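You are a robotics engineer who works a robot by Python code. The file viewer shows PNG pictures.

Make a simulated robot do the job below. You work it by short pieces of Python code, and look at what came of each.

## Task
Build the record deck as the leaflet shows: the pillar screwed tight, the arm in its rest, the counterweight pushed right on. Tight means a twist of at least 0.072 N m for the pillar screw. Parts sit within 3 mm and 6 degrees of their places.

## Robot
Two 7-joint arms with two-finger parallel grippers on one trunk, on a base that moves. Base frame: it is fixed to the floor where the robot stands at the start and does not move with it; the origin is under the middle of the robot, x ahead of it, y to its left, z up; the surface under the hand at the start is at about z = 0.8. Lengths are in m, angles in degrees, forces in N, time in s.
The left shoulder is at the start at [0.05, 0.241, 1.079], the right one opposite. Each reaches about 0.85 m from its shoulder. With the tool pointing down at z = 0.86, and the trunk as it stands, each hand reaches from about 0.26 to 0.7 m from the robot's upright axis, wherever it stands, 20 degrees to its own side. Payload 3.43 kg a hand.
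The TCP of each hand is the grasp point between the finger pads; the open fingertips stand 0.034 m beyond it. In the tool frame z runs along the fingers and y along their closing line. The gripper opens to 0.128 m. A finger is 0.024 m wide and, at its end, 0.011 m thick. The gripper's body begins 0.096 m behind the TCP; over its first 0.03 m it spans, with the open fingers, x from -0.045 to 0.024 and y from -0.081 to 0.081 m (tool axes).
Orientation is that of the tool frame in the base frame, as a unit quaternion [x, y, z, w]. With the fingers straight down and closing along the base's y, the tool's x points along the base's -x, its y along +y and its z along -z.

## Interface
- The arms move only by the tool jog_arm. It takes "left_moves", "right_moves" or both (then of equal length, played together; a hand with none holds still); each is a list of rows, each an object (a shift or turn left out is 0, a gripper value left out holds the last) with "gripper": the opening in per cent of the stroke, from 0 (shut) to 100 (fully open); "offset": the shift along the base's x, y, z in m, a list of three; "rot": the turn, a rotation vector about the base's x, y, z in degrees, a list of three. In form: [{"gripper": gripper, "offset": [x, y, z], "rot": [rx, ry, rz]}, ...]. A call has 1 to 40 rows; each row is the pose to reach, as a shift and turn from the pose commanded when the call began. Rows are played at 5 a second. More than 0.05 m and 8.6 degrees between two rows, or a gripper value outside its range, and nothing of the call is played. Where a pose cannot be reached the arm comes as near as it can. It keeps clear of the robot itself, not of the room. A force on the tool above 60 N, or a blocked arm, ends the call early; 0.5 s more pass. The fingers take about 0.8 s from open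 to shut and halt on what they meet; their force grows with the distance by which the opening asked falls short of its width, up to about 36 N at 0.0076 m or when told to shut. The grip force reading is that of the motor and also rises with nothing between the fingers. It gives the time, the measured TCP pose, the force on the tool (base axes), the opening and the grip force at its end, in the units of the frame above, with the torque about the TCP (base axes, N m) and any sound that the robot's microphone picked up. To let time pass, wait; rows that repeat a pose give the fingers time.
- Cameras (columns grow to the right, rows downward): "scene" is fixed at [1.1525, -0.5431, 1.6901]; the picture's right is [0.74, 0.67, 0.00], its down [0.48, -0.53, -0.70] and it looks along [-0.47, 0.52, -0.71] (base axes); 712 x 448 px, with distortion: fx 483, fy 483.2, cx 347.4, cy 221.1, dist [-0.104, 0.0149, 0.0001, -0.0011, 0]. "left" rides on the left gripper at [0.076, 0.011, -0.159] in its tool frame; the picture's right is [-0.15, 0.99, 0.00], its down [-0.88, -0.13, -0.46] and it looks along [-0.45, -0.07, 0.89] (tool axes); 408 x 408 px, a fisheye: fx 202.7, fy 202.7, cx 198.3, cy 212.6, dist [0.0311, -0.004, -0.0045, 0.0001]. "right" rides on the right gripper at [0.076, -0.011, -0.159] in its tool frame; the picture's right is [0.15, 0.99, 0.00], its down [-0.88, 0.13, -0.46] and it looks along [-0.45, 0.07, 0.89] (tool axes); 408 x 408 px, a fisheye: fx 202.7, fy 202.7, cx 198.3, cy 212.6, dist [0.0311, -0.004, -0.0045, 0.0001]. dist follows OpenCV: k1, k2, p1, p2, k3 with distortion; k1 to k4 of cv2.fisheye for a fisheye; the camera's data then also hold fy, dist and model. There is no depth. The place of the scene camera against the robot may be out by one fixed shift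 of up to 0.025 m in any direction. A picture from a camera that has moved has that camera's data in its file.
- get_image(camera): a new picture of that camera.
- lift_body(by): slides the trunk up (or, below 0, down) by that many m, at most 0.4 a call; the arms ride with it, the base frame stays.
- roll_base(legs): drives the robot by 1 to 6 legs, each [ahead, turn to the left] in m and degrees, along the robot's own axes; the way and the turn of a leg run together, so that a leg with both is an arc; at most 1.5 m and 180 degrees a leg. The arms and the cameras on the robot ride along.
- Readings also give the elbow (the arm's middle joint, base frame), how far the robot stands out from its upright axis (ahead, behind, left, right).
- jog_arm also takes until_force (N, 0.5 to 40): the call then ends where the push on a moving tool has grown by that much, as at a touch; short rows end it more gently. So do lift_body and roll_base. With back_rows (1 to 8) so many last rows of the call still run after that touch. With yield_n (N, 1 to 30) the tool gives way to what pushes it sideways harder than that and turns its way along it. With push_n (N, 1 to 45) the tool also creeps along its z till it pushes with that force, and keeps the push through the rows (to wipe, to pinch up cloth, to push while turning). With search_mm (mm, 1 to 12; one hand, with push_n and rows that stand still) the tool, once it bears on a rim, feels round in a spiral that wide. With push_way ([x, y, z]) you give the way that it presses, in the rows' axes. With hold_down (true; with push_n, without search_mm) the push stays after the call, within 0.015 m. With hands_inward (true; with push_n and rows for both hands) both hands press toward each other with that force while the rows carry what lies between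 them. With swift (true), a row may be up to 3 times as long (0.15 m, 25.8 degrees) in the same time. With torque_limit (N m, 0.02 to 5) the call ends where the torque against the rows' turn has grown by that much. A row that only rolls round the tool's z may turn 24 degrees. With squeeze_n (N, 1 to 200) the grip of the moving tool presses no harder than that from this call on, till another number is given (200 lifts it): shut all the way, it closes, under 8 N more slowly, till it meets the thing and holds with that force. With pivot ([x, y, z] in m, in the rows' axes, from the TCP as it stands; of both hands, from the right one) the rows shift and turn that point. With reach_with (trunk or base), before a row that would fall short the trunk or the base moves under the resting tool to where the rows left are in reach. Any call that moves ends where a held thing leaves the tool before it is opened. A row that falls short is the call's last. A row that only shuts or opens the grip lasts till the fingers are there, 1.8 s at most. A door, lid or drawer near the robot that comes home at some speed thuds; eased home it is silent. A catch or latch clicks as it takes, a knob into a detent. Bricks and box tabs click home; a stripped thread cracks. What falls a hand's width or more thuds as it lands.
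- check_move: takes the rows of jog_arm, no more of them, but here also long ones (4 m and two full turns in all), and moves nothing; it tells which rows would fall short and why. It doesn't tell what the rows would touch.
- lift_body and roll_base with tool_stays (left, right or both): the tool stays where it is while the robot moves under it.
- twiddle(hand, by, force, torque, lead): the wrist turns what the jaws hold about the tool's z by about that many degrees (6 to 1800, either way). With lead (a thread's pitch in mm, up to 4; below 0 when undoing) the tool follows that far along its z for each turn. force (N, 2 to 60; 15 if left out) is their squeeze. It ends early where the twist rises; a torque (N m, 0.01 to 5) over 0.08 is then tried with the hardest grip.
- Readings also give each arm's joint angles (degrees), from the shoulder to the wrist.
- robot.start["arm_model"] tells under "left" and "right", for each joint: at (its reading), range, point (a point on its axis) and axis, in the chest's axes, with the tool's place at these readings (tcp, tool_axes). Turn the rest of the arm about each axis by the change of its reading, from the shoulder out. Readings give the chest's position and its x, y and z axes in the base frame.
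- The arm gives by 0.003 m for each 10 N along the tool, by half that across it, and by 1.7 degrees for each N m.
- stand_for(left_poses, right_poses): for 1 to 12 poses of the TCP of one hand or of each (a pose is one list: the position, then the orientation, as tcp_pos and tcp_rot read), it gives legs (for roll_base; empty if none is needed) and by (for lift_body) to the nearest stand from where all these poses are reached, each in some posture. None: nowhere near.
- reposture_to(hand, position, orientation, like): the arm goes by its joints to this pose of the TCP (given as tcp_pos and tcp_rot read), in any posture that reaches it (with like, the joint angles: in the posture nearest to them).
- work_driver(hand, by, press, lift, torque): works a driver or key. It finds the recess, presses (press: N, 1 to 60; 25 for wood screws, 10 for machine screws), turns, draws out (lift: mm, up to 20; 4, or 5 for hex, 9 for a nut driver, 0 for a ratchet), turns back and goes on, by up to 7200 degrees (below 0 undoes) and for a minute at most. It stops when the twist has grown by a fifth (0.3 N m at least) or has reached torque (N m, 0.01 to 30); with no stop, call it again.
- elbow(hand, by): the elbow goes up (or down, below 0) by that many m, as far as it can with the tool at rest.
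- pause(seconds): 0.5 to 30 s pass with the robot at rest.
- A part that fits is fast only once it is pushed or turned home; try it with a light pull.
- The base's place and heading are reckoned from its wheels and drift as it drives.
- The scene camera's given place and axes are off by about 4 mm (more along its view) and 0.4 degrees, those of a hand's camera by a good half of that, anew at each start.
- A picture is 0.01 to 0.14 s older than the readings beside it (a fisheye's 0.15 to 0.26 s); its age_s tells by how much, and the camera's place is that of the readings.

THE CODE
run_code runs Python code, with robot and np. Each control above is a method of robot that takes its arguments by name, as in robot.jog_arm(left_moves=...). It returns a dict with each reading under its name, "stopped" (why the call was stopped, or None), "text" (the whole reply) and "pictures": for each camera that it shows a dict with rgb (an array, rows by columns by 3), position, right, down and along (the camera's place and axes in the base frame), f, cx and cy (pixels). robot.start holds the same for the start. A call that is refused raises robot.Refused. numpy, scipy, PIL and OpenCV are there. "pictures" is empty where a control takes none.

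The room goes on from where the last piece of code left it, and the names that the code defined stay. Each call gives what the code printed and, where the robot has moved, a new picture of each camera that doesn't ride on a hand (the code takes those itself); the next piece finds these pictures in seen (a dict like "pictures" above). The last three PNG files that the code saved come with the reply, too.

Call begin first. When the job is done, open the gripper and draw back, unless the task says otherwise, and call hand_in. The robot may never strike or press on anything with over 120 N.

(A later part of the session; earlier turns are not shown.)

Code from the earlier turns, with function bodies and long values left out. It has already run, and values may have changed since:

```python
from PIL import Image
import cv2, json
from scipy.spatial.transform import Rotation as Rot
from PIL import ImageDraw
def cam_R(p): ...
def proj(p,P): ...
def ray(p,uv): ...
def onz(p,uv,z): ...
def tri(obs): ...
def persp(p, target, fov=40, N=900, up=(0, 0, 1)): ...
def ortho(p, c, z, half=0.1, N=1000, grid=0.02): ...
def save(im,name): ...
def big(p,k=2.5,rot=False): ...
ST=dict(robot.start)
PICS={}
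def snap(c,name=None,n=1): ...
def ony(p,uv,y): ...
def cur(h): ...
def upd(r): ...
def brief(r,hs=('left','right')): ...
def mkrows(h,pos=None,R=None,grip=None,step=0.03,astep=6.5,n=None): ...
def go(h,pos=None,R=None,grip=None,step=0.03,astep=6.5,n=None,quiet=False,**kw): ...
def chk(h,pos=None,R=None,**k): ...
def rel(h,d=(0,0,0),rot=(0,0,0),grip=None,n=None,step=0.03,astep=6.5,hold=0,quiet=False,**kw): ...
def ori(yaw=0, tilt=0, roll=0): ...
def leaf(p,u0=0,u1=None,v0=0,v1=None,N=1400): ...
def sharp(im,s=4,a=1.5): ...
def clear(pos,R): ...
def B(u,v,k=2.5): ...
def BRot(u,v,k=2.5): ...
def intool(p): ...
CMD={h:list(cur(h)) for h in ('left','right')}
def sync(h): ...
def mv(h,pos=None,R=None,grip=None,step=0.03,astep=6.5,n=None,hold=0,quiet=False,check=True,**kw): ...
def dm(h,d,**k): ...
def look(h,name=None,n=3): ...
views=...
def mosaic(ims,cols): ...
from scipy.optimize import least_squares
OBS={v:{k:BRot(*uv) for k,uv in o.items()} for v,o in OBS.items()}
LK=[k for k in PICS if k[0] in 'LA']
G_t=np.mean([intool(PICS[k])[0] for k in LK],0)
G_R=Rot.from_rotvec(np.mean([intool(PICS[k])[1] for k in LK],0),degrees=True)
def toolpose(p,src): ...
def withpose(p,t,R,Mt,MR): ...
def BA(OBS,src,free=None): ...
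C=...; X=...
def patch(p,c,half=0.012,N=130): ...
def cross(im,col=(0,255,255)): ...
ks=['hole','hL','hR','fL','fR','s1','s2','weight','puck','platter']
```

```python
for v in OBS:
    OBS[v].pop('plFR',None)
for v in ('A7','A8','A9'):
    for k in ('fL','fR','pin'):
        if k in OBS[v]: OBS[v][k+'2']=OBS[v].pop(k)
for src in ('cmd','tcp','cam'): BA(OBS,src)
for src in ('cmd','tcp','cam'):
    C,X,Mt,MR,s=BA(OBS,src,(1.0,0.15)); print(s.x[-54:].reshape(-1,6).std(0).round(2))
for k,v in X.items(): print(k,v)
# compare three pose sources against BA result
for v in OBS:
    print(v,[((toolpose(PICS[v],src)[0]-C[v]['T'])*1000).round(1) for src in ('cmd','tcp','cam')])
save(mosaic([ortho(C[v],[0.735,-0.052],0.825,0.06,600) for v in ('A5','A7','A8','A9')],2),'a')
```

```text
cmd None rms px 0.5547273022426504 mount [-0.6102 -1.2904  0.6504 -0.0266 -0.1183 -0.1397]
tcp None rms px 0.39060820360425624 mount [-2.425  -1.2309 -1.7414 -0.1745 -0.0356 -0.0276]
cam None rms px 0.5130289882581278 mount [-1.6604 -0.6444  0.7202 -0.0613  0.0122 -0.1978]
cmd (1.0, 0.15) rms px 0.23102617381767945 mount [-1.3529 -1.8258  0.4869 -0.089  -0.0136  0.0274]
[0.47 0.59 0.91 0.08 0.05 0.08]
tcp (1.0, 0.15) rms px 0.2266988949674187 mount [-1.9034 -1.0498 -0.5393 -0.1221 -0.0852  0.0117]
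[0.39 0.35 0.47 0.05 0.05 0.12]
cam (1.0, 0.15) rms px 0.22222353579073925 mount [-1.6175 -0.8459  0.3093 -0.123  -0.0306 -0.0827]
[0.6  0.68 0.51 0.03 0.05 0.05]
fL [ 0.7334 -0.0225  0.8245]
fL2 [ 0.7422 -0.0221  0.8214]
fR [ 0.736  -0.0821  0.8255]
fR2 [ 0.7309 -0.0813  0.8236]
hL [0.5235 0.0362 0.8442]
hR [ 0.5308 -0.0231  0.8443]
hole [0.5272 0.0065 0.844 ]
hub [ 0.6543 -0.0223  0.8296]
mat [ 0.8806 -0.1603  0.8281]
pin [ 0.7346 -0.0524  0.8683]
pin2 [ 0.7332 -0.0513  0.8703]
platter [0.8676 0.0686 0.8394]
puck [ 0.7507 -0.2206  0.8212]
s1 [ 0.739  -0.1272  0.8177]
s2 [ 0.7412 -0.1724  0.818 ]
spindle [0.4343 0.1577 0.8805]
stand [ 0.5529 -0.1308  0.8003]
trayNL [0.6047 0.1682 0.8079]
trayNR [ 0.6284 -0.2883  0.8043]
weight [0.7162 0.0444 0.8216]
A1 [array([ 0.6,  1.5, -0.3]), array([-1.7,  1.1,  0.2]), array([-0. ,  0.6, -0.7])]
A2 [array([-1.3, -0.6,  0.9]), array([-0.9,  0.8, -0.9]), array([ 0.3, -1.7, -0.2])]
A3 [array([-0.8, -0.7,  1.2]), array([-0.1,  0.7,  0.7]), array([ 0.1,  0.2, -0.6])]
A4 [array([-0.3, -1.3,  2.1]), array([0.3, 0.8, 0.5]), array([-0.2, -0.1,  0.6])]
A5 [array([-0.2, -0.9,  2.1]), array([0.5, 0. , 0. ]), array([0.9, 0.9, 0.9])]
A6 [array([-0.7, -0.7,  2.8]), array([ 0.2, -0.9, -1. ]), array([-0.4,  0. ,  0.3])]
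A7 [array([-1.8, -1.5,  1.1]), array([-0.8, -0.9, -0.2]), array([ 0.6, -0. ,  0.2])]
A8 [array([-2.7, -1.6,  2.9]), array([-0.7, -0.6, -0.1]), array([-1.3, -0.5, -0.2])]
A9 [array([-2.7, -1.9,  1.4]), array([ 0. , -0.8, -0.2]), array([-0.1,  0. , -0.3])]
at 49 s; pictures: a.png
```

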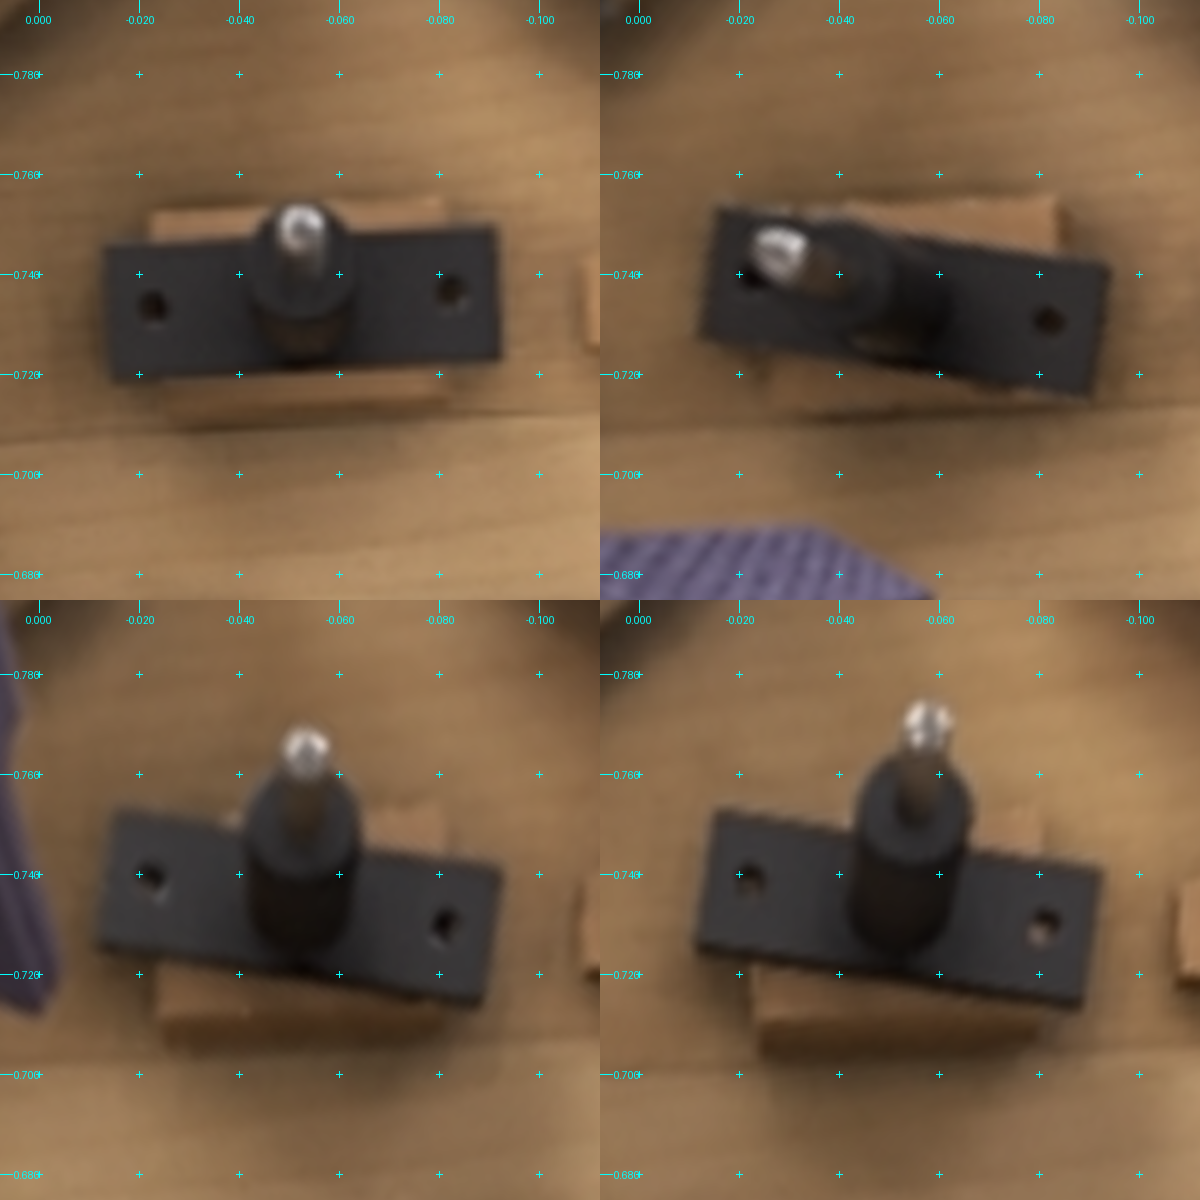

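```python
def toolpose(p,src):
    if src=='cmd': return p['cmd'],p['cmdR']
    if src=='tcp': return p['tcp'],Rot.from_quat(p['rot'])
    gt,gR=GM[p.get('hand','left')]
    R=Rot.from_matrix(cam_R(p))*gR.inv(); t=p['position']-R.apply(gt)
    if src=='cam': return t,R
    R2=Rot.from_quat(p['rot']); Rm=Rot.from_rotvec((R2*R.inv()).as_rotvec()/2)*R
    return (t+p['tcp'])/2,Rm
RK=[k for k in PICS if k[0]=='R']
GM={'left':(G_t,G_R),'right':(np.mean([intool(PICS[k])[0] for k in RK],0),Rot.from_rotvec(np.mean([intool(PICS[k])[1] for k in RK],0),degrees=True))}
BA(OBS,'avg')
C,X,Mt,MR,s=BA(OBS,'avg',(0.5,0.08))
for k,v in X.items(): print(k,v)
MOUNT={'left':(Mt,MR),'right':GM['right']}
print(Mt)
def look(h,name=None,n=3,wait=0.5):
    if wait: upd(robot.pause(seconds=wait))
    p=snap(h,None,n); p['cmd']=CMD[h][0].copy(); p['cmdR']=CMD[h][1]; p['hand']=h; p['w']=ST[h+'_grip_width']
    if name: PICS[name]=p
    t,R=toolpose(p,'avg'); q=withpose(p,t,R,*MOUNT[h])
    if name: C[name]=q
    return q
CMD['left'][0]=CMD['left'][0]+np.array([0.0011,0.0008,-0.0016])
mv('left',[0.62,0.03,0.96],ori(40,0),quiet=True)
mv('left',[0.734,-0.052,0.93],ori(-8.5,0),grip=35)
q=look('left','B1'); print(q['T'],q['w'])
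def T2W(q,P): return q['T']+q['TR'].apply(P)
def mark(q,pts,col=(0,255,0),r=3,im=None):
    im=Image.fromarray(q['rgb']) if im is None else im; d=ImageDraw.Draw(im)
    for u,v in proj(q,np.array(pts)).reshape(-1,2): d.ellipse([u-r,v-r,u+r,v+r],outline=col)
    return im
def tview(q,P=(0,0,0.034),fov=30,N=1000): return persp(q,T2W(q,P),fov,N,up=-q['TR'].apply([0,0,1])+q['TR'].apply([-1,0,0]))
def tips(q,w=None):
    w=q['w'] if w is None else w
    return [T2W(q,[sx*0.012,sy*(w/2+t),0.034]) for sx in(-1,1) for sy in (-1,1) for t in (0,0.011)]
v=tview(q,fov=36); save(mark(v,tips(q)),'a')
```

```text
avg None rms px 0.34772234786087314 mount [-2.1968 -1.1128 -0.4344 -0.1504  0.0218 -0.1225]
avg (0.5, 0.08) rms px 0.23498616484315918 mount [-1.8829 -0.9804 -0.3289 -0.1269 -0.0507 -0.0831]
fL [ 0.7337 -0.0225  0.8246]
fL2 [ 0.743  -0.022   0.8207]
fR [ 0.7364 -0.0823  0.8256]
fR2 [ 0.7312 -0.0814  0.8237]
hL [0.5232 0.0363 0.8442]
hR [ 0.5306 -0.0231  0.8443]
hole [0.5269 0.0066 0.844 ]
hub [ 0.6544 -0.0223  0.8297]
mat [ 0.8809 -0.1605  0.8287]
pin [ 0.735  -0.0526  0.8685]
pin2 [ 0.7336 -0.0513  0.8704]
platter [0.8691 0.0694 0.8388]
puck [ 0.7509 -0.2208  0.8216]
s1 [ 0.7393 -0.1274  0.8179]
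s2 [ 0.7414 -0.1726  0.8183]
spindle [0.4337 0.1584 0.8797]
stand [ 0.5529 -0.131   0.8004]
trayNL [0.6047 0.1686 0.8083]
trayNR [ 0.6286 -0.2887  0.8045]
weight [0.7165 0.0446 0.8217]
[ 0.0742  0.0105 -0.1599]
t=53.7 stopped=None
 left pos [0.7328, -0.0515, 0.9296] rot [0.077, 0.997, -0.002, -0.001] F [-0.5, 0.1, -0.6] T [0.03, 0.0, 0.03] w 0.0449 gf 0.0
   j [114.4, 46.9, -114.1, 74.0, -72.5, 89.1, -131.2]
  | left joints allow a turn about the tool's z of: [40.0, -310.0]
   err mm [-1.2  0.5 -0.4] deg [-0.22  0.13 -0.33] elbow [0.5553, 0.1942, 1.1623]
[ 0.733  -0.0518  0.9291] 0.0449
at 54 s; pictures: scene, a.png
```

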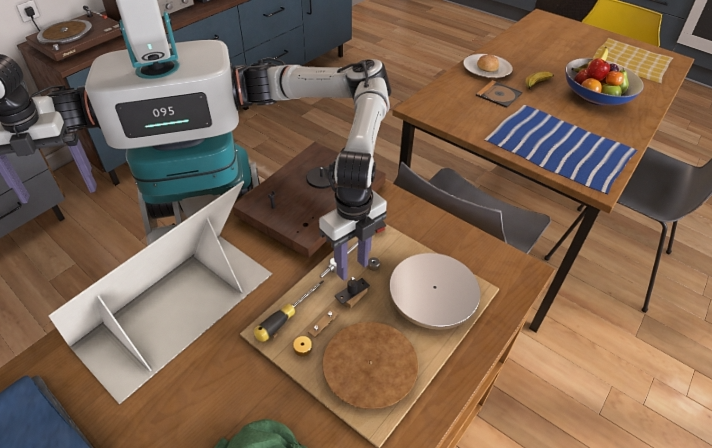

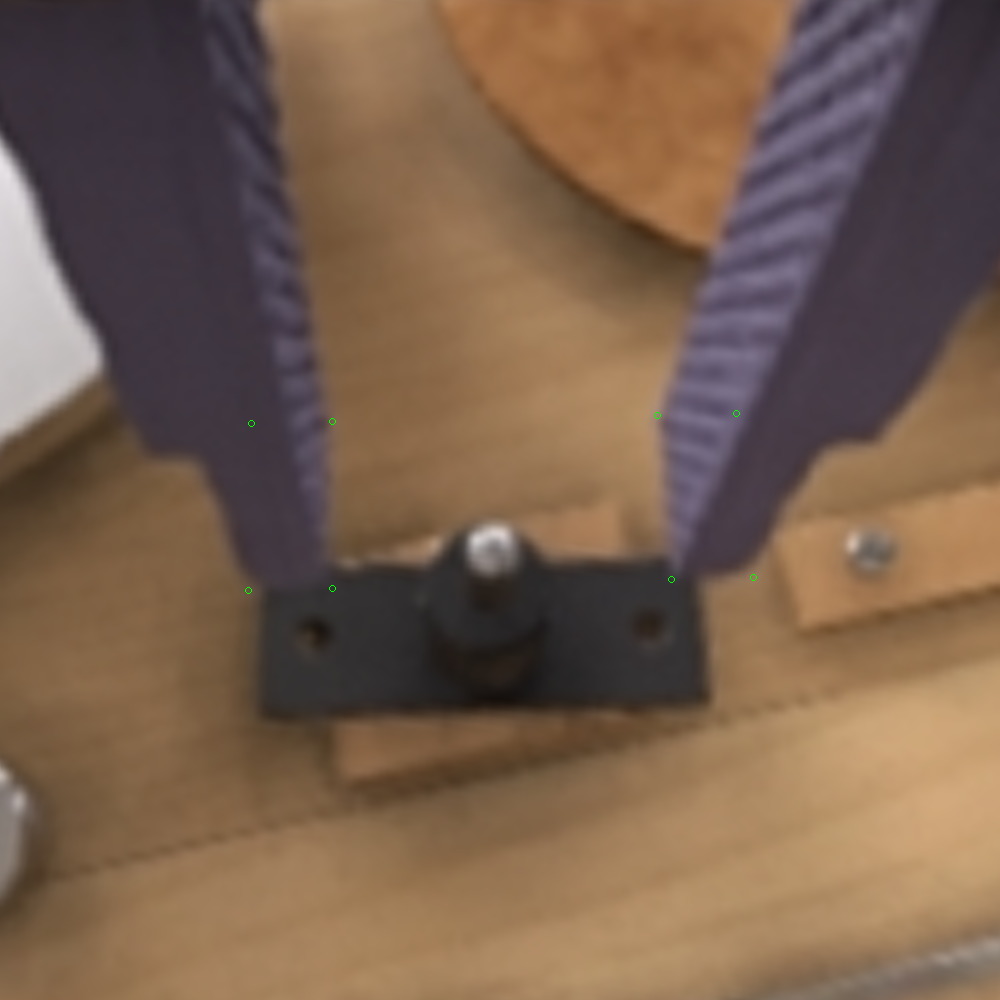

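```python
a=onz(v,(314,634),0.825); b=onz(v,(650,626),0.825); print(a,b,(a+b)/2,np.linalg.norm(a-b),np.degrees(np.arctan2(-(a-b)[0],(a-b)[1])))
print(onz(v,(492,548),0.869))
c=(a+b)/2
mv('left',[c[0]+0.0007,c[1],0.866],ori(-8.3,0),step=0.012,until_force=4)
q=look('left','B2'); print(q['T'])
v=tview(q,fov=36); save(mark(v,tips(q)+[T2W(q,[0,0,q['T'][2]-z]) for z in (0.825,0.852,0.869)]),'a')
```

```text
[ 0.7397 -0.0228  0.825 ] [ 0.7306 -0.082   0.825 ] [ 0.7351 -0.0524  0.825 ] 0.05988079601028848 -8.738076864230283
[ 0.7352 -0.0523  0.869 ]
t=57.1 stopped=None
 left pos [0.7349, -0.0524, 0.8659] rot [0.071, 0.998, -0.001, 0.0] F [0.0, 0.3, -0.5] T [-0.04, -0.01, 0.04] w 0.0449 gf 0.1
   j [108.0, 47.8, -114.9, 75.9, -75.5, 82.0, -129.5]
  | left joints allow a turn about the tool's z of: [40.0, -310.0]
   err mm [-0.9 -0.  -0.1] deg [-0.11  0.01  0.16] elbow [0.5615, 0.1895, 1.1391]
[ 0.7349 -0.0526  0.8664]
at 58 s; pictures: scene, a.png
```

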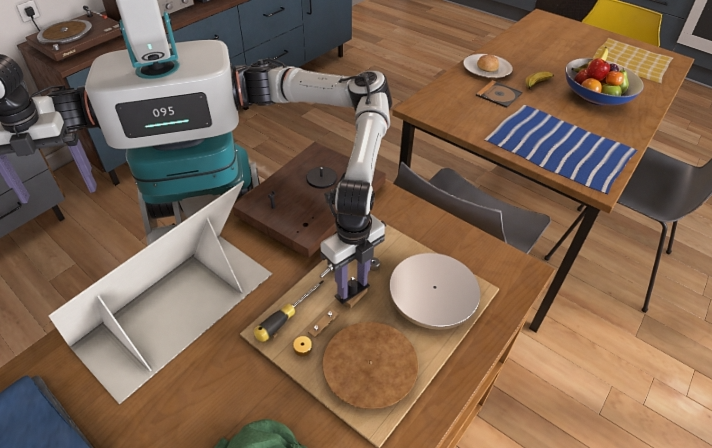

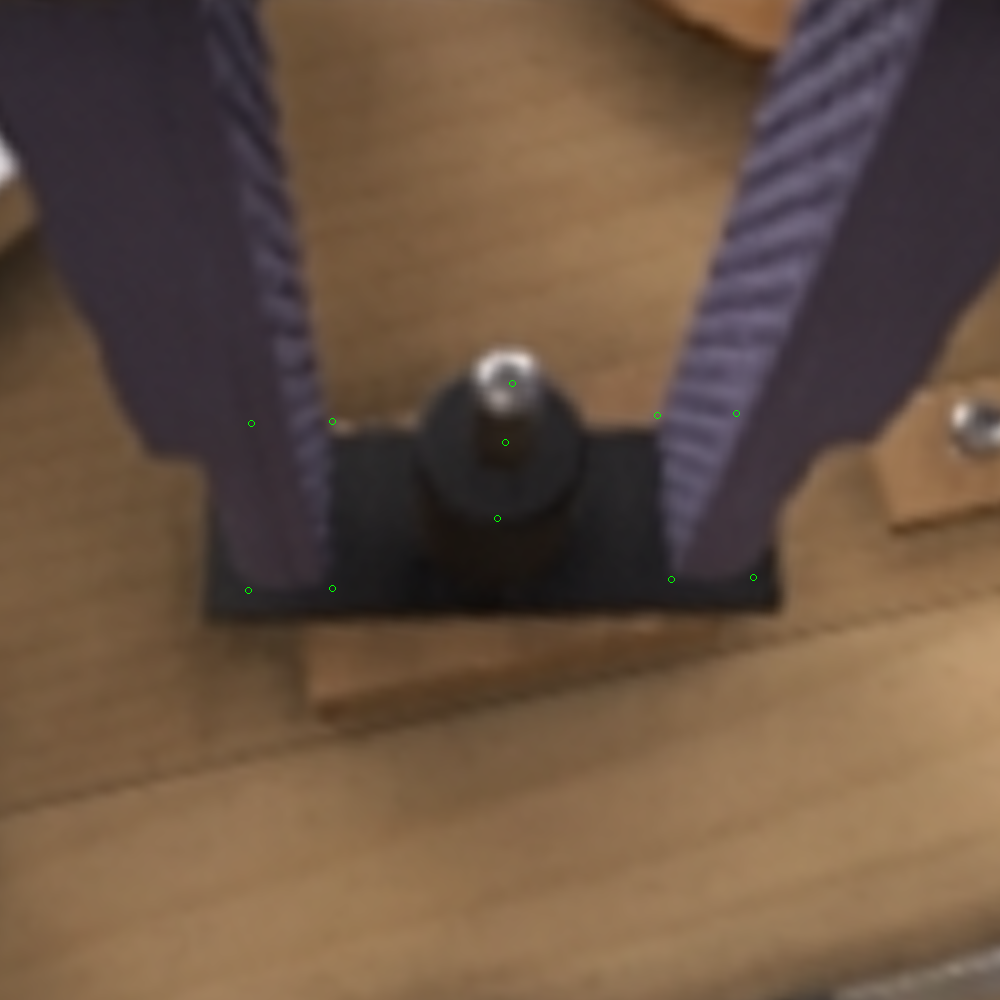

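```python
def grip(h,g,n=1,**kw):
    r=robot.jog_arm(**{h+'_moves':[{'gripper':g}]*n},**kw); upd(r); brief(r,(h,)); return r
dm('left',[0,0.0004,0],quiet=True)
grip('left',0,squeeze_n=25)
dm('left',[0,0,0.03],step=0.008,until_force=8)
dm('left',[0,0,0.03])
q=look('left','B3'); print(q['T'],ST['left_force'])
v=tview(q,fov=36); save(mark(v,tips(q)+[T2W(q,[0,0,0.8664-z]) for z in (0.825,0.852,0.869)]+[T2W(q,[0,sy*0.03,0.8664-0.825]) for sy in(-1,1)]),'a')
S=snap('scene',n=4); save(persp(S,q['T']+[0,0,-0.05],fov=14,N=800),'b')
```

```text
t=60.5 stopped=None
 left pos [0.7357, -0.0515, 0.8679] rot [0.071, 0.997, -0.001, 0.001] F [0.3, 0.1, 0.1] T [0.03, 0.03, -0.01] w 0.0209 gf 20.9
   j [108.0, 47.9, -114.9, 76.0, -75.5, 82.0, -129.6]
  | left joints allow a turn about the tool's z of: [40.0, -310.0]
t=62.1 stopped=None
 left pos [0.7351, -0.0508, 0.8966] rot [0.071, 0.997, -0.001, 0.001] F [0.0, 0.3, -1.7] T [-0.03, -0.01, -0.01] w 0.0209 gf 21.4
   j [112.1, 47.3, -116.0, 75.2, -73.3, 84.9, -130.3]
  | left joints allow a turn about the tool's z of: [40.0, -310.0]
   err mm [-0.7  1.2  0.6] deg [-0.12 -0.11  0.15] elbow [0.559, 0.1941, 1.1522]
t=62.9 stopped=None
 left pos [0.7359, -0.0501, 0.9262] rot [0.071, 0.998, -0.001, 0.001] F [0.6, 0.6, -1.2] T [0.0, -0.04, 0.02] w 0.0209 gf 21.5
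   j [114.4, 46.8, -114.6, 73.9, -72.4, 88.6, -130.8]
  | left joints allow a turn about the tool's z of: [40.0, -310.0]
   err mm [0.1 1.9 0.2] deg [-0.12 -0.11  0.16] elbow [0.5543, 0.1933, 1.1624]
[ 0.7355 -0.051   0.9267] [-0.3, 1.0, -1.3]
at 63 s; pictures: scene, a.png, b.png
```

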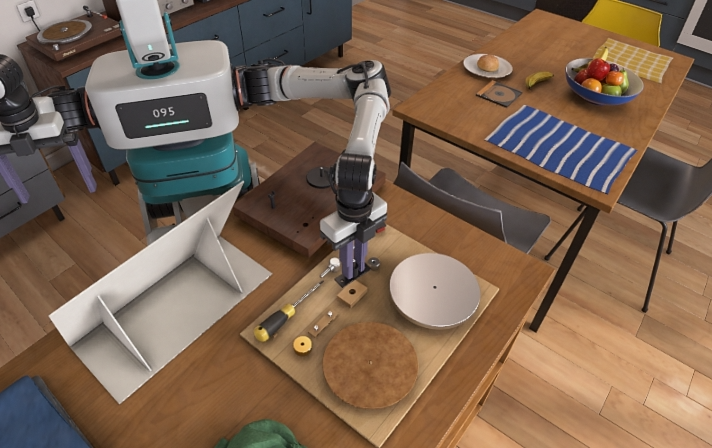

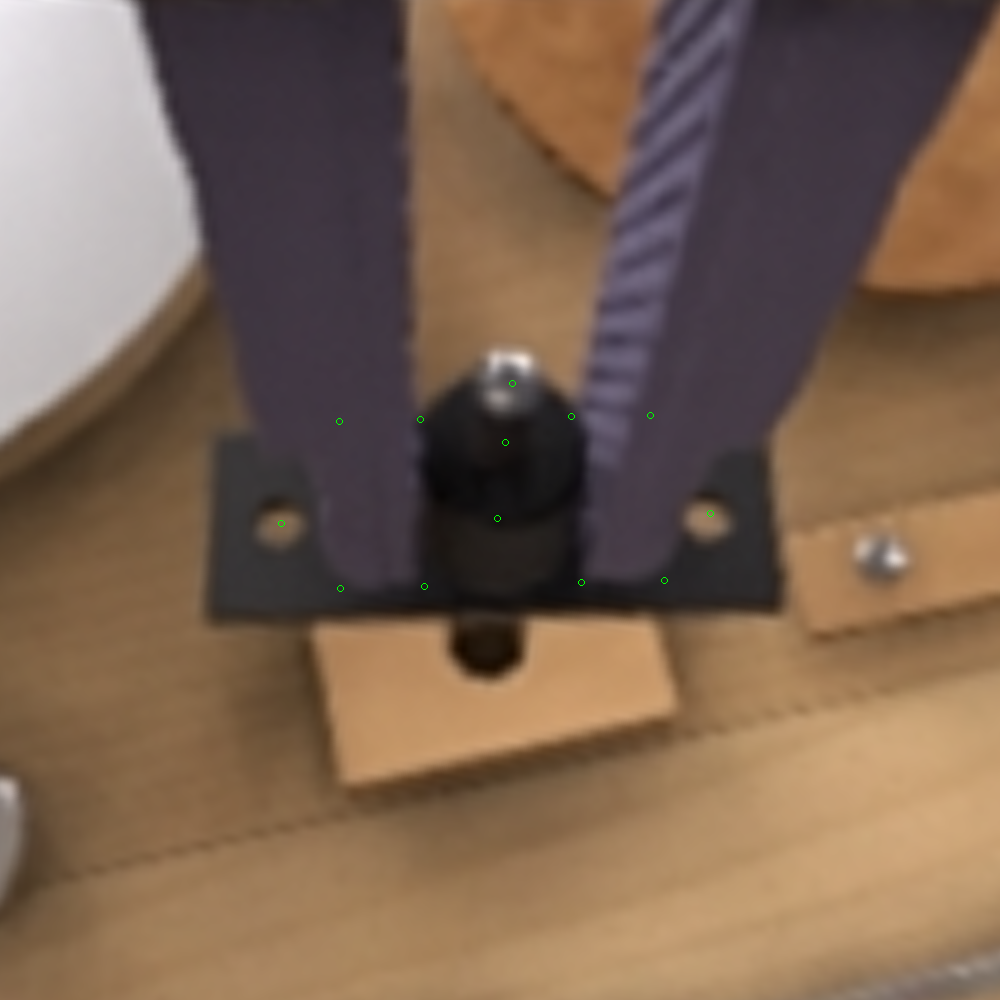

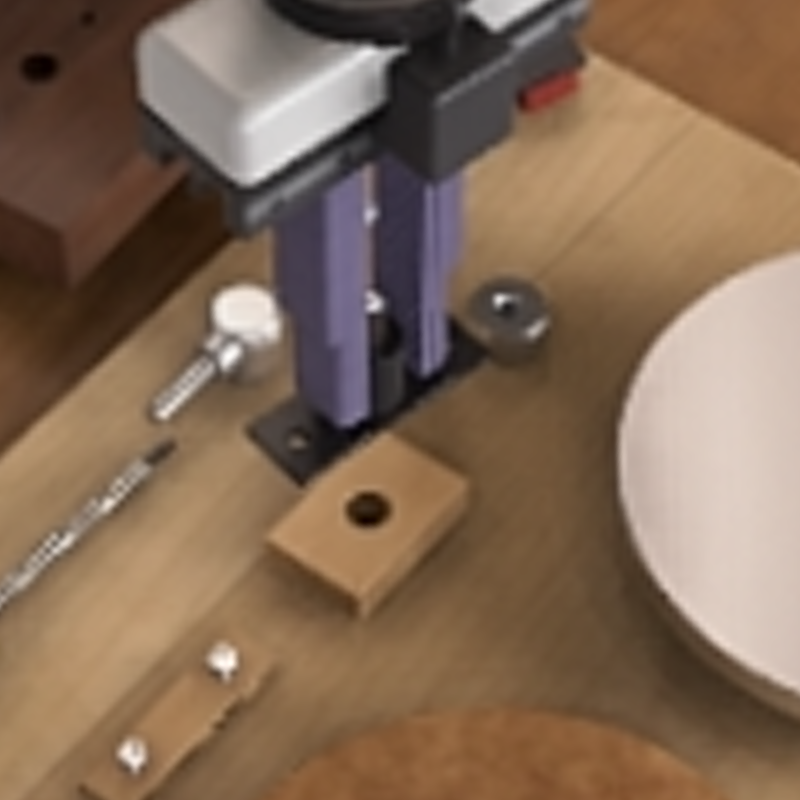

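```python
def ontool(q,v,uv,zt):
    r=q['TR'].inv().apply(ray(v,uv)); o=q['TR'].inv().apply(q['position']-q['T'])
    return o+r*(zt-o[2])/r[2]
fa=ontool(q,v,(279,527),0.0414); fb=ontool(q,v,(707,520),0.0414); print(fa,fb)
mv('left',[0.66,-0.02,0.95],ori(0,0),quiet=True)
mv('left',[0.547,0.008,0.925],ori(7.3,0))
q=look('left','B4'); print(q['T'])
v=tview(q,P=(0.01,0,0.06),fov=36); save(mark(v,[X['hole'],X['hL'],X['hR'],T2W(q,fa),T2W(q,fb)]),'a')
```

```text
[0.0005 0.0303 0.0414] [ 0.001  -0.0294  0.0414]
t=65.7 stopped=None
 left pos [0.5475, 0.0065, 0.9246] rot [-0.064, 0.998, 0.0, 0.002] F [0.0, 0.3, -0.3] T [0.03, -0.03, -0.02] w 0.0209 gf 21.2
   j [128.7, 68.6, -116.3, 124.5, -73.5, 90.9, -85.8]
  | left joints allow a turn about the tool's z of: [80.0, -260.0]
   err mm [ 0.5 -1.5 -0.4] deg [ 0.01 -0.23  0.04] elbow [0.5111, 0.3067, 1.15]
[0.5476 0.0063 0.9248]
at 66 s; pictures: scene, a.png
```

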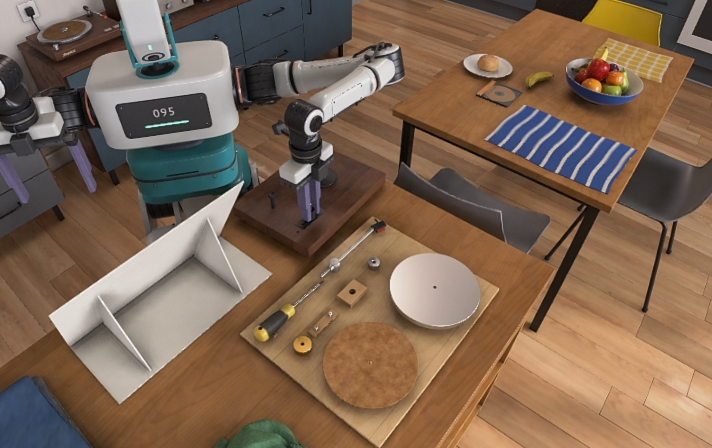

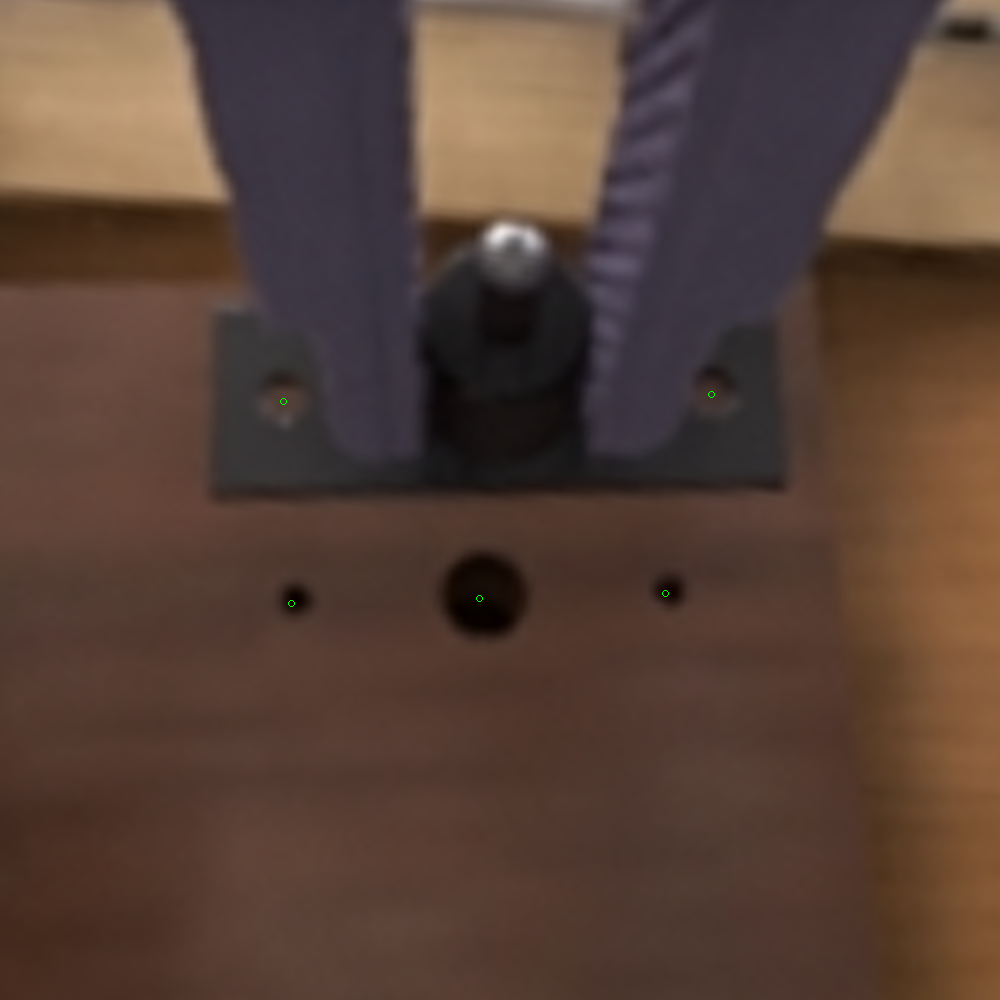

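```python
ha=onz(v,(294,599),0.8442); hb=onz(v,(669,590),0.8442); hc=onz(v,(484,594),0.8442)
wa=T2W(q,fa); wb=T2W(q,fb)
def ang(a,b): return np.degrees(np.arctan2(-(a-b)[0],(a-b)[1]))
print(ha,hb,hc,ang(ha,hb),ang(wa,wb)); d=(ha+hb+hc)/3-(wa+wb)/2; print(d)
dy=ang(ha,hb)-ang(wa,wb)
mv('left',CMD['left'][0]+[d[0],d[1],-0.015],Rot.from_euler('z',dy,degrees=True)*CMD['left'][1],quiet=True)
r=dm('left',[0,0,-0.026],step=0.002,until_force=4)
q=look('left','B5'); print(q['T'],ST['left_force'])
v=tview(q,fov=36); save(v,'a')
```

```text
[0.5239 0.036  0.8442] [ 0.5312 -0.0237  0.8442] [0.5277 0.0059 0.8442] 6.967430468842903 6.778429302850595
[-0.0191 -0.0006 -0.0392]
t=68.7 stopped=stopped in row 7 (left hand): the force on the tool changed by as much as was asked; the commanded pose now lies on the row's line, as far along as the tool got
 left pos [0.5285, 0.0087, 0.9017] rot [-0.062, 0.998, 0.001, -0.001] F [-0.7, -0.2, -0.1] T [0.03, 0.02, -0.01] w 0.0209 gf 21.1
   j [126.2, 69.7, -117.1, 129.4, -76.1, 88.2, -82.1]
  | left joints allow a turn about the tool's z of: [90.0, -250.0]
  | stopped in row 7 (left hand): the force on the tool changed by as much as was asked; the commanded pose now lies on the row's line, as far along as the tool got
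   err mm [0. 0. 0.] deg [0. 0. 0.] elbow [0.5117, 0.3054, 1.1435]
[0.5277 0.0081 0.9016] [-0.8, 0.2, 0.7]
at 69 s; pictures: scene, a.png
```

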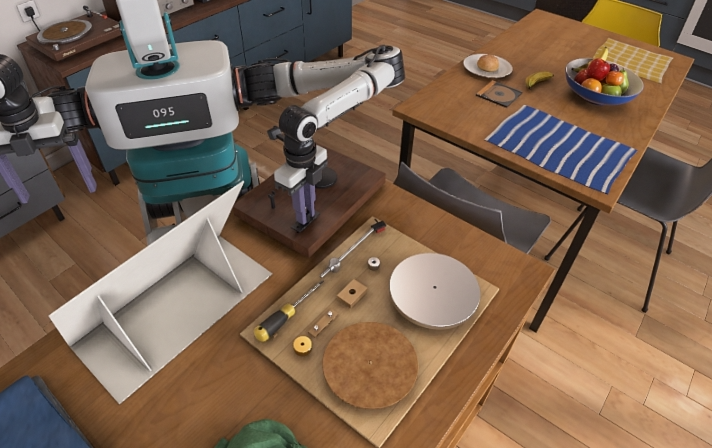

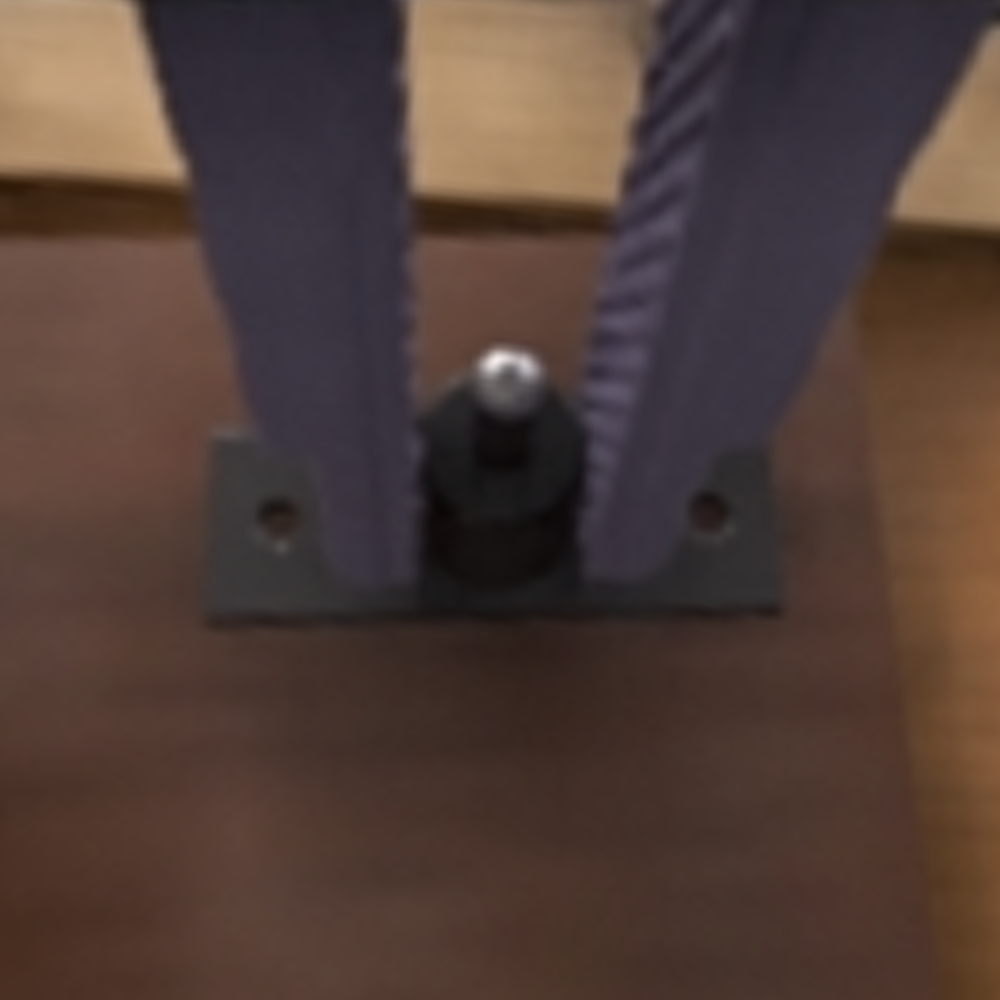

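```python
tgt=(ha+hb+hc)/3
def held_err(): 
    q=look('left',n=1); return tgt-(T2W(q,fa)+T2W(q,fb))/2,q
e,q=held_err(); print(e)
dm('left',[e[0],e[1],0.002],quiet=True)
e,q=held_err(); print(e)
r=dm('left',[0,0,-0.02],step=0.002,until_force=4)
e,q=held_err(); print(e,ST['left_force'])
v=tview(q,fov=36); save(v,'a')
```

```text
[ 0.0008 -0.0023 -0.016 ]
[ 0.0001 -0.0007 -0.0181]
t=72.0 stopped=stopped in row 4 (left hand): the force on the tool changed by as much as was asked; the commanded pose now lies on the row's line, as far along as the tool got
 left pos [0.5272, 0.0052, 0.9004] rot [-0.062, 0.998, 0.002, -0.001] F [0.8, 0.2, -0.7] T [0.0, -0.01, 0.01] w 0.0209 gf 21.0
   j [125.6, 69.3, -116.9, 129.2, -76.3, 87.9, -81.9]
  | left joints allow a turn about the tool's z of: [90.0, -250.0]
  | stopped in row 4 (left hand): the force on the tool changed by as much as was asked; the commanded pose now lies on the row's line, as far along as the tool got
   err mm [0. 0. 0.] deg [0. 0. 0.] elbow [0.5143, 0.3043, 1.1442]
[ 0.0012 -0.0001 -0.0149] [0.5, 0.1, -0.6]
at 73 s; pictures: scene, a.png
```

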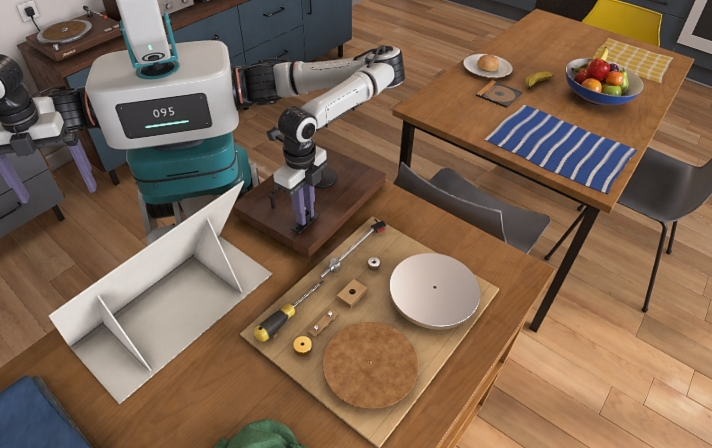

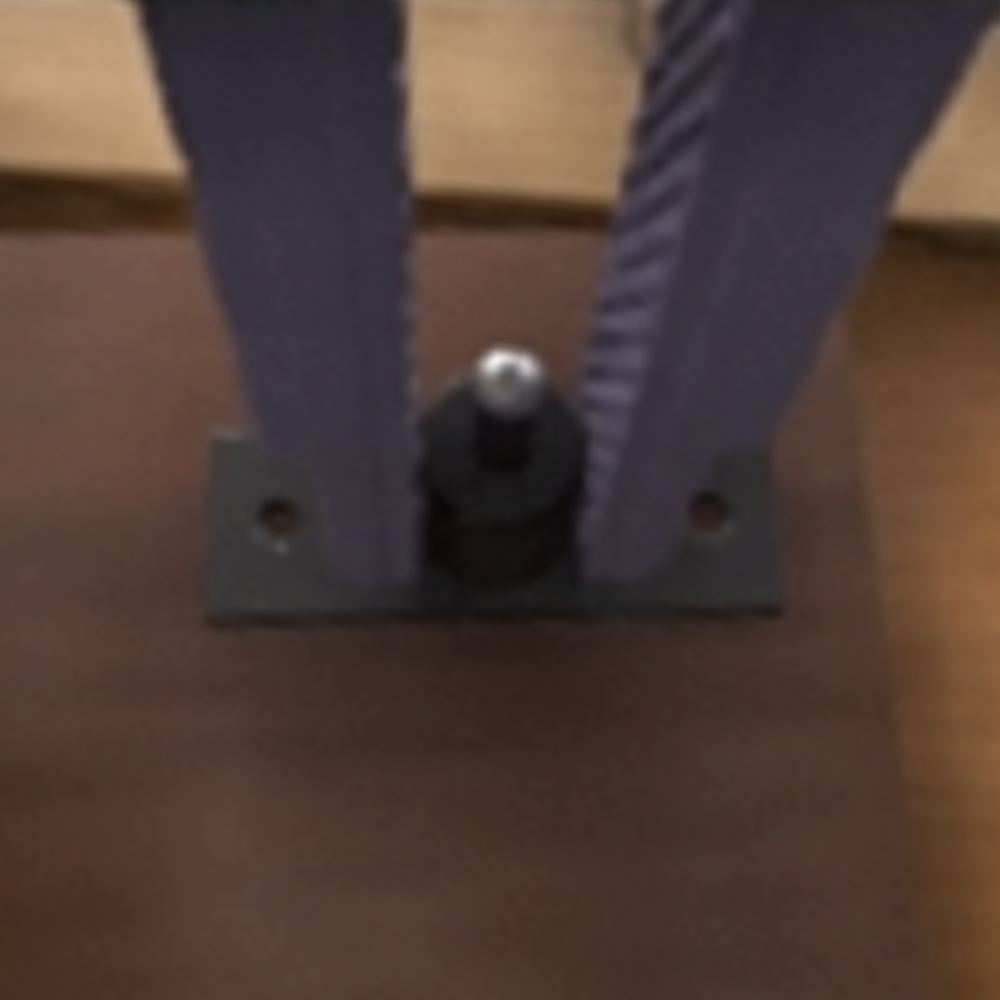

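```python
dm('left',[0.0008,0,0.0005],quiet=True)
r=robot.jog_arm(left_moves=[{}]*5,push_n=8,search_mm=3); upd(r); sync('left'); brief(r,('left',))
e,q=held_err(); print(e,ST['left_force'])
v=tview(q,fov=36); save(v,'a')
```

```text
t=76.4 stopped=stopped in row 5 (left hand): it sank and bears again, or is held from two sides; the commanded pose is now the measured one
 left pos [0.5259, 0.0072, 0.8895] rot [-0.065, 0.998, 0.001, 0.005] F [-0.1, -0.2, -0.1] T [-0.03, 0.01, -0.03] w 0.0209 gf 21.3
   j [124.0, 69.6, -117.0, 130.2, -78.5, 86.9, -80.8]
  | left joints allow a turn about the tool's z of: [90.0, -250.0]
  | the left tool went since the first touch: [-0.0011, 0.0006, -0.0111]
  | stopped in row 5 (left hand): it sank and bears again, or is held from two sides; the commanded pose is now the measured one
[ 0.0017 -0.0011 -0.0041] [0.2, -0.1, 0.1]
at 77 s; pictures: scene, a.png
```

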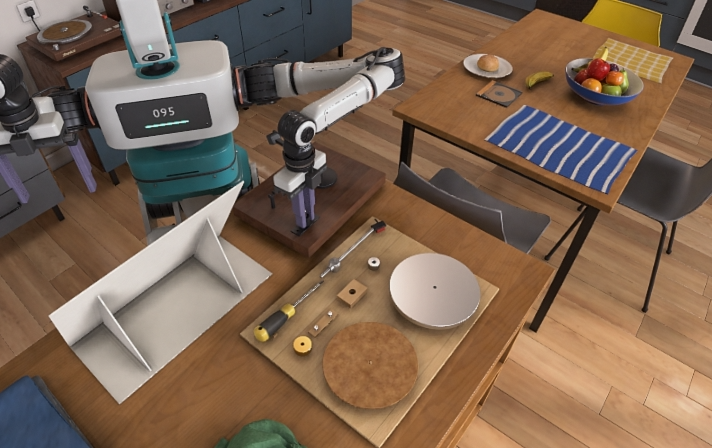

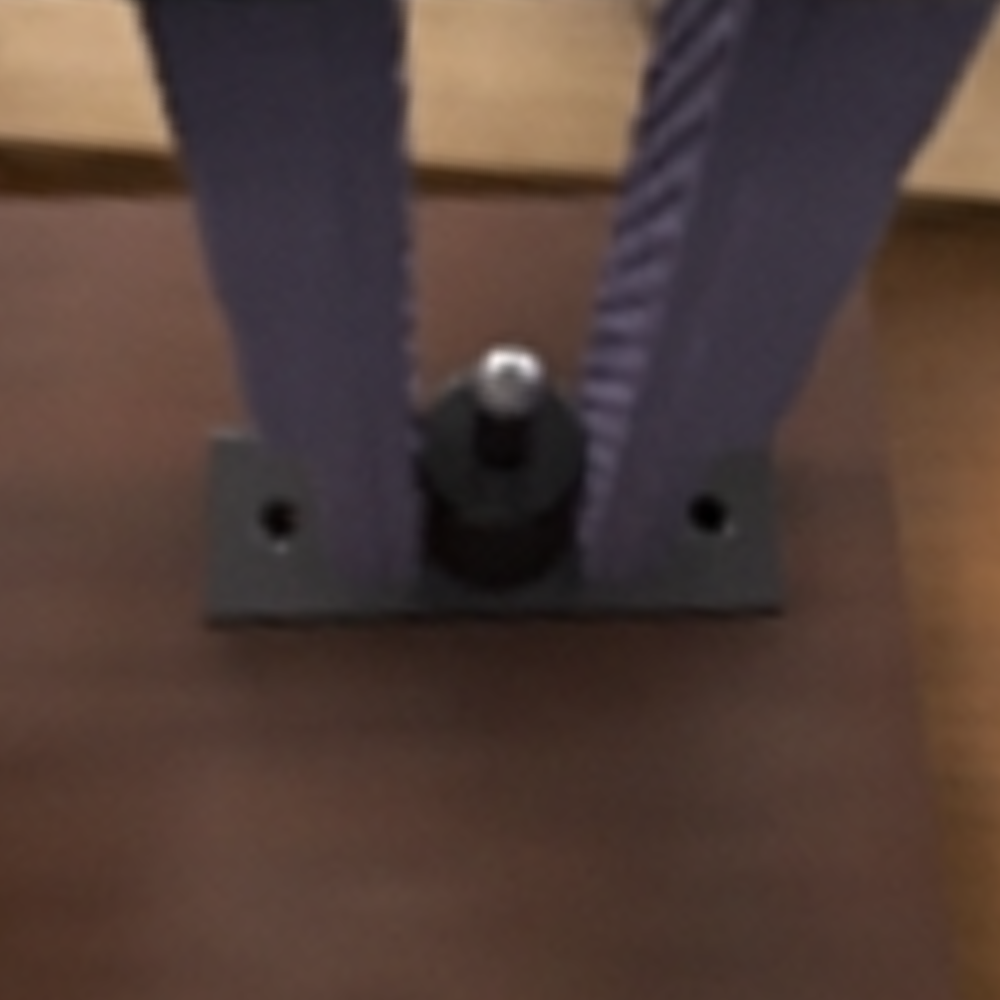

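```python
grip('left',28)
dm('left',[0,0,0.06],step=0.015,quiet=True)
mv('left',[0.62,0.005,0.95],ori(7,0),quiet=True)
mv('left',[0.615,0.005,0.89],ori(7,0))
q=look('left','B6',n=5); print(q['position'])
im=ortho(q,[0.527,0.0065],0.847,0.05,1000,grid=0.01); save(im,'a')
g=(np.array(im).astype(float)/255)**0.55*255; save(g.astype(np.uint8),'a')
```

```text
t=77.7 stopped=None
 left pos [0.5259, 0.0072, 0.8895] rot [-0.065, 0.998, 0.001, 0.005] F [-0.3, -0.1, -0.7] T [0.01, -0.02, 0.0] w 0.0357 gf 0.1
   j [124.0, 69.6, -117.0, 130.2, -78.6, 86.8, -80.8]
  | left joints allow a turn about the tool's z of: [90.0, -250.0]
t=81.6 stopped=None
 left pos [0.6173, 0.0041, 0.8893] rot [-0.061, 0.998, 0.002, -0.001] F [-0.8, -0.6, -0.2] T [-0.04, -0.01, 0.01] w 0.0357 gf 0.1
   j [121.0, 65.9, -117.8, 111.0, -78.4, 86.8, -97.0]
  | left joints allow a turn about the tool's z of: [70.0, -270.0]
   err mm [ 2.3 -0.9 -0.7] deg [ 0.22  0.13 -0.  ] elbow [0.5242, 0.2913, 1.1392]
[0.5416 0.0045 1.0498]
at 82 s; pictures: scene, a.png
```

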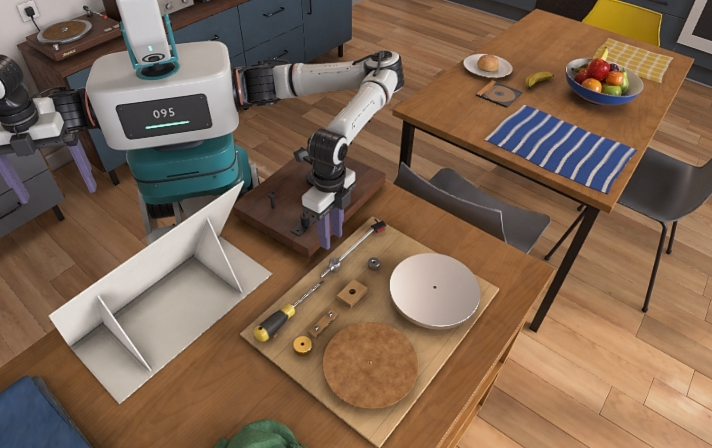

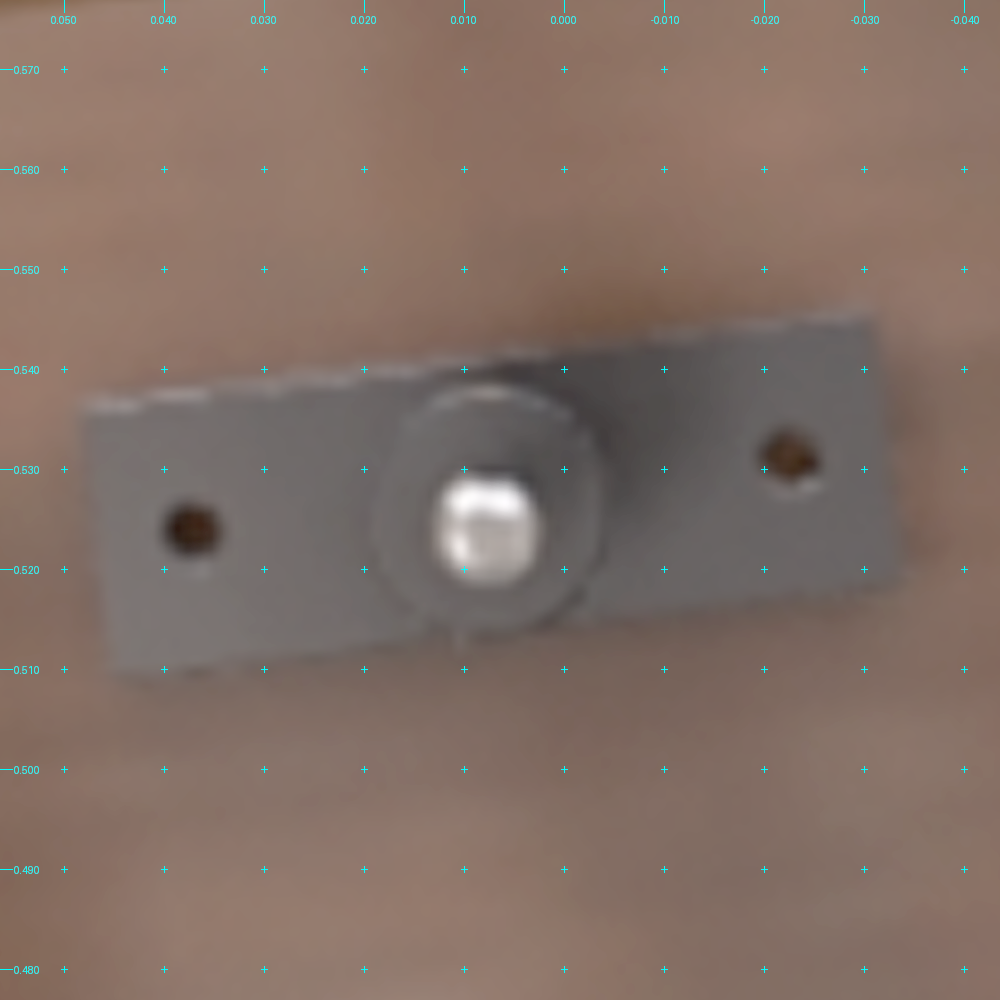

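```python
def ontoolx(q,v,uv,xt):
    r=q['TR'].inv().apply(ray(v,uv)); o=q['TR'].inv().apply(q['position']-q['T'])
    return o+r*(xt-o[0])/r[0]
qb=C['B1']; vb=tview(qb,fov=36)
for uv in [(148,448),(200,460),(245,580),(100,350),(878,437),(822,452),(752,570),(985,300)]: print(uv,ontoolx(qb,vb,uv,0.012)-[0,0,0], qb['w']/2)
mv('left',[0.62,0.0,0.93],ori(3,0),quiet=True,grip=16)
mv('left',[0.7393,-0.1274,0.92],ori(3,0),quiet=True)
mv('left',[0.7393,-0.1274,0.875],ori(3,0),step=0.015)
q=look('left','B7',n=5); print(q['T'],q['w'])
v=tview(q,P=(0,0,0.045),fov=24); save(mark(v,tips(q)+[X['s1'],X['s2']]),'a')
```

```text
(148, 448) [ 0.012   0.0382 -0.0143] 0.02245
(200, 460) [ 0.012   0.0334 -0.0108] 0.02245
(245, 580) [0.012  0.0334 0.0295] 0.02245
(100, 350) [ 0.012   0.0386 -0.0365] 0.02245
(878, 437) [ 0.012  -0.0375 -0.0132] 0.02245
(822, 452) [ 0.012  -0.0324 -0.0094] 0.02245
(752, 570) [ 0.012  -0.0326  0.0307] 0.02245
(985, 300) [ 0.012  -0.0387 -0.0431] 0.02245
t=86.1 stopped=None
 left pos [0.7394, -0.1277, 0.8757] rot [-0.028, 1.0, -0.002, -0.001] F [-0.2, 0.7, -0.5] T [0.02, 0.02, 0.02] w 0.0209 gf 0.0
   j [106.0, 34.0, -114.2, 62.1, -70.9, 83.1, -118.6]
  | left joints allow a turn about the tool's z of: [50.0, -300.0]
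   err mm [ 0.1 -0.3  0.7] deg [-0.23  0.11  0.21] elbow [0.5693, 0.1191, 1.1405]
[ 0.7395 -0.1274  0.8746] 0.0209
at 87 s; pictures: scene, a.png
```

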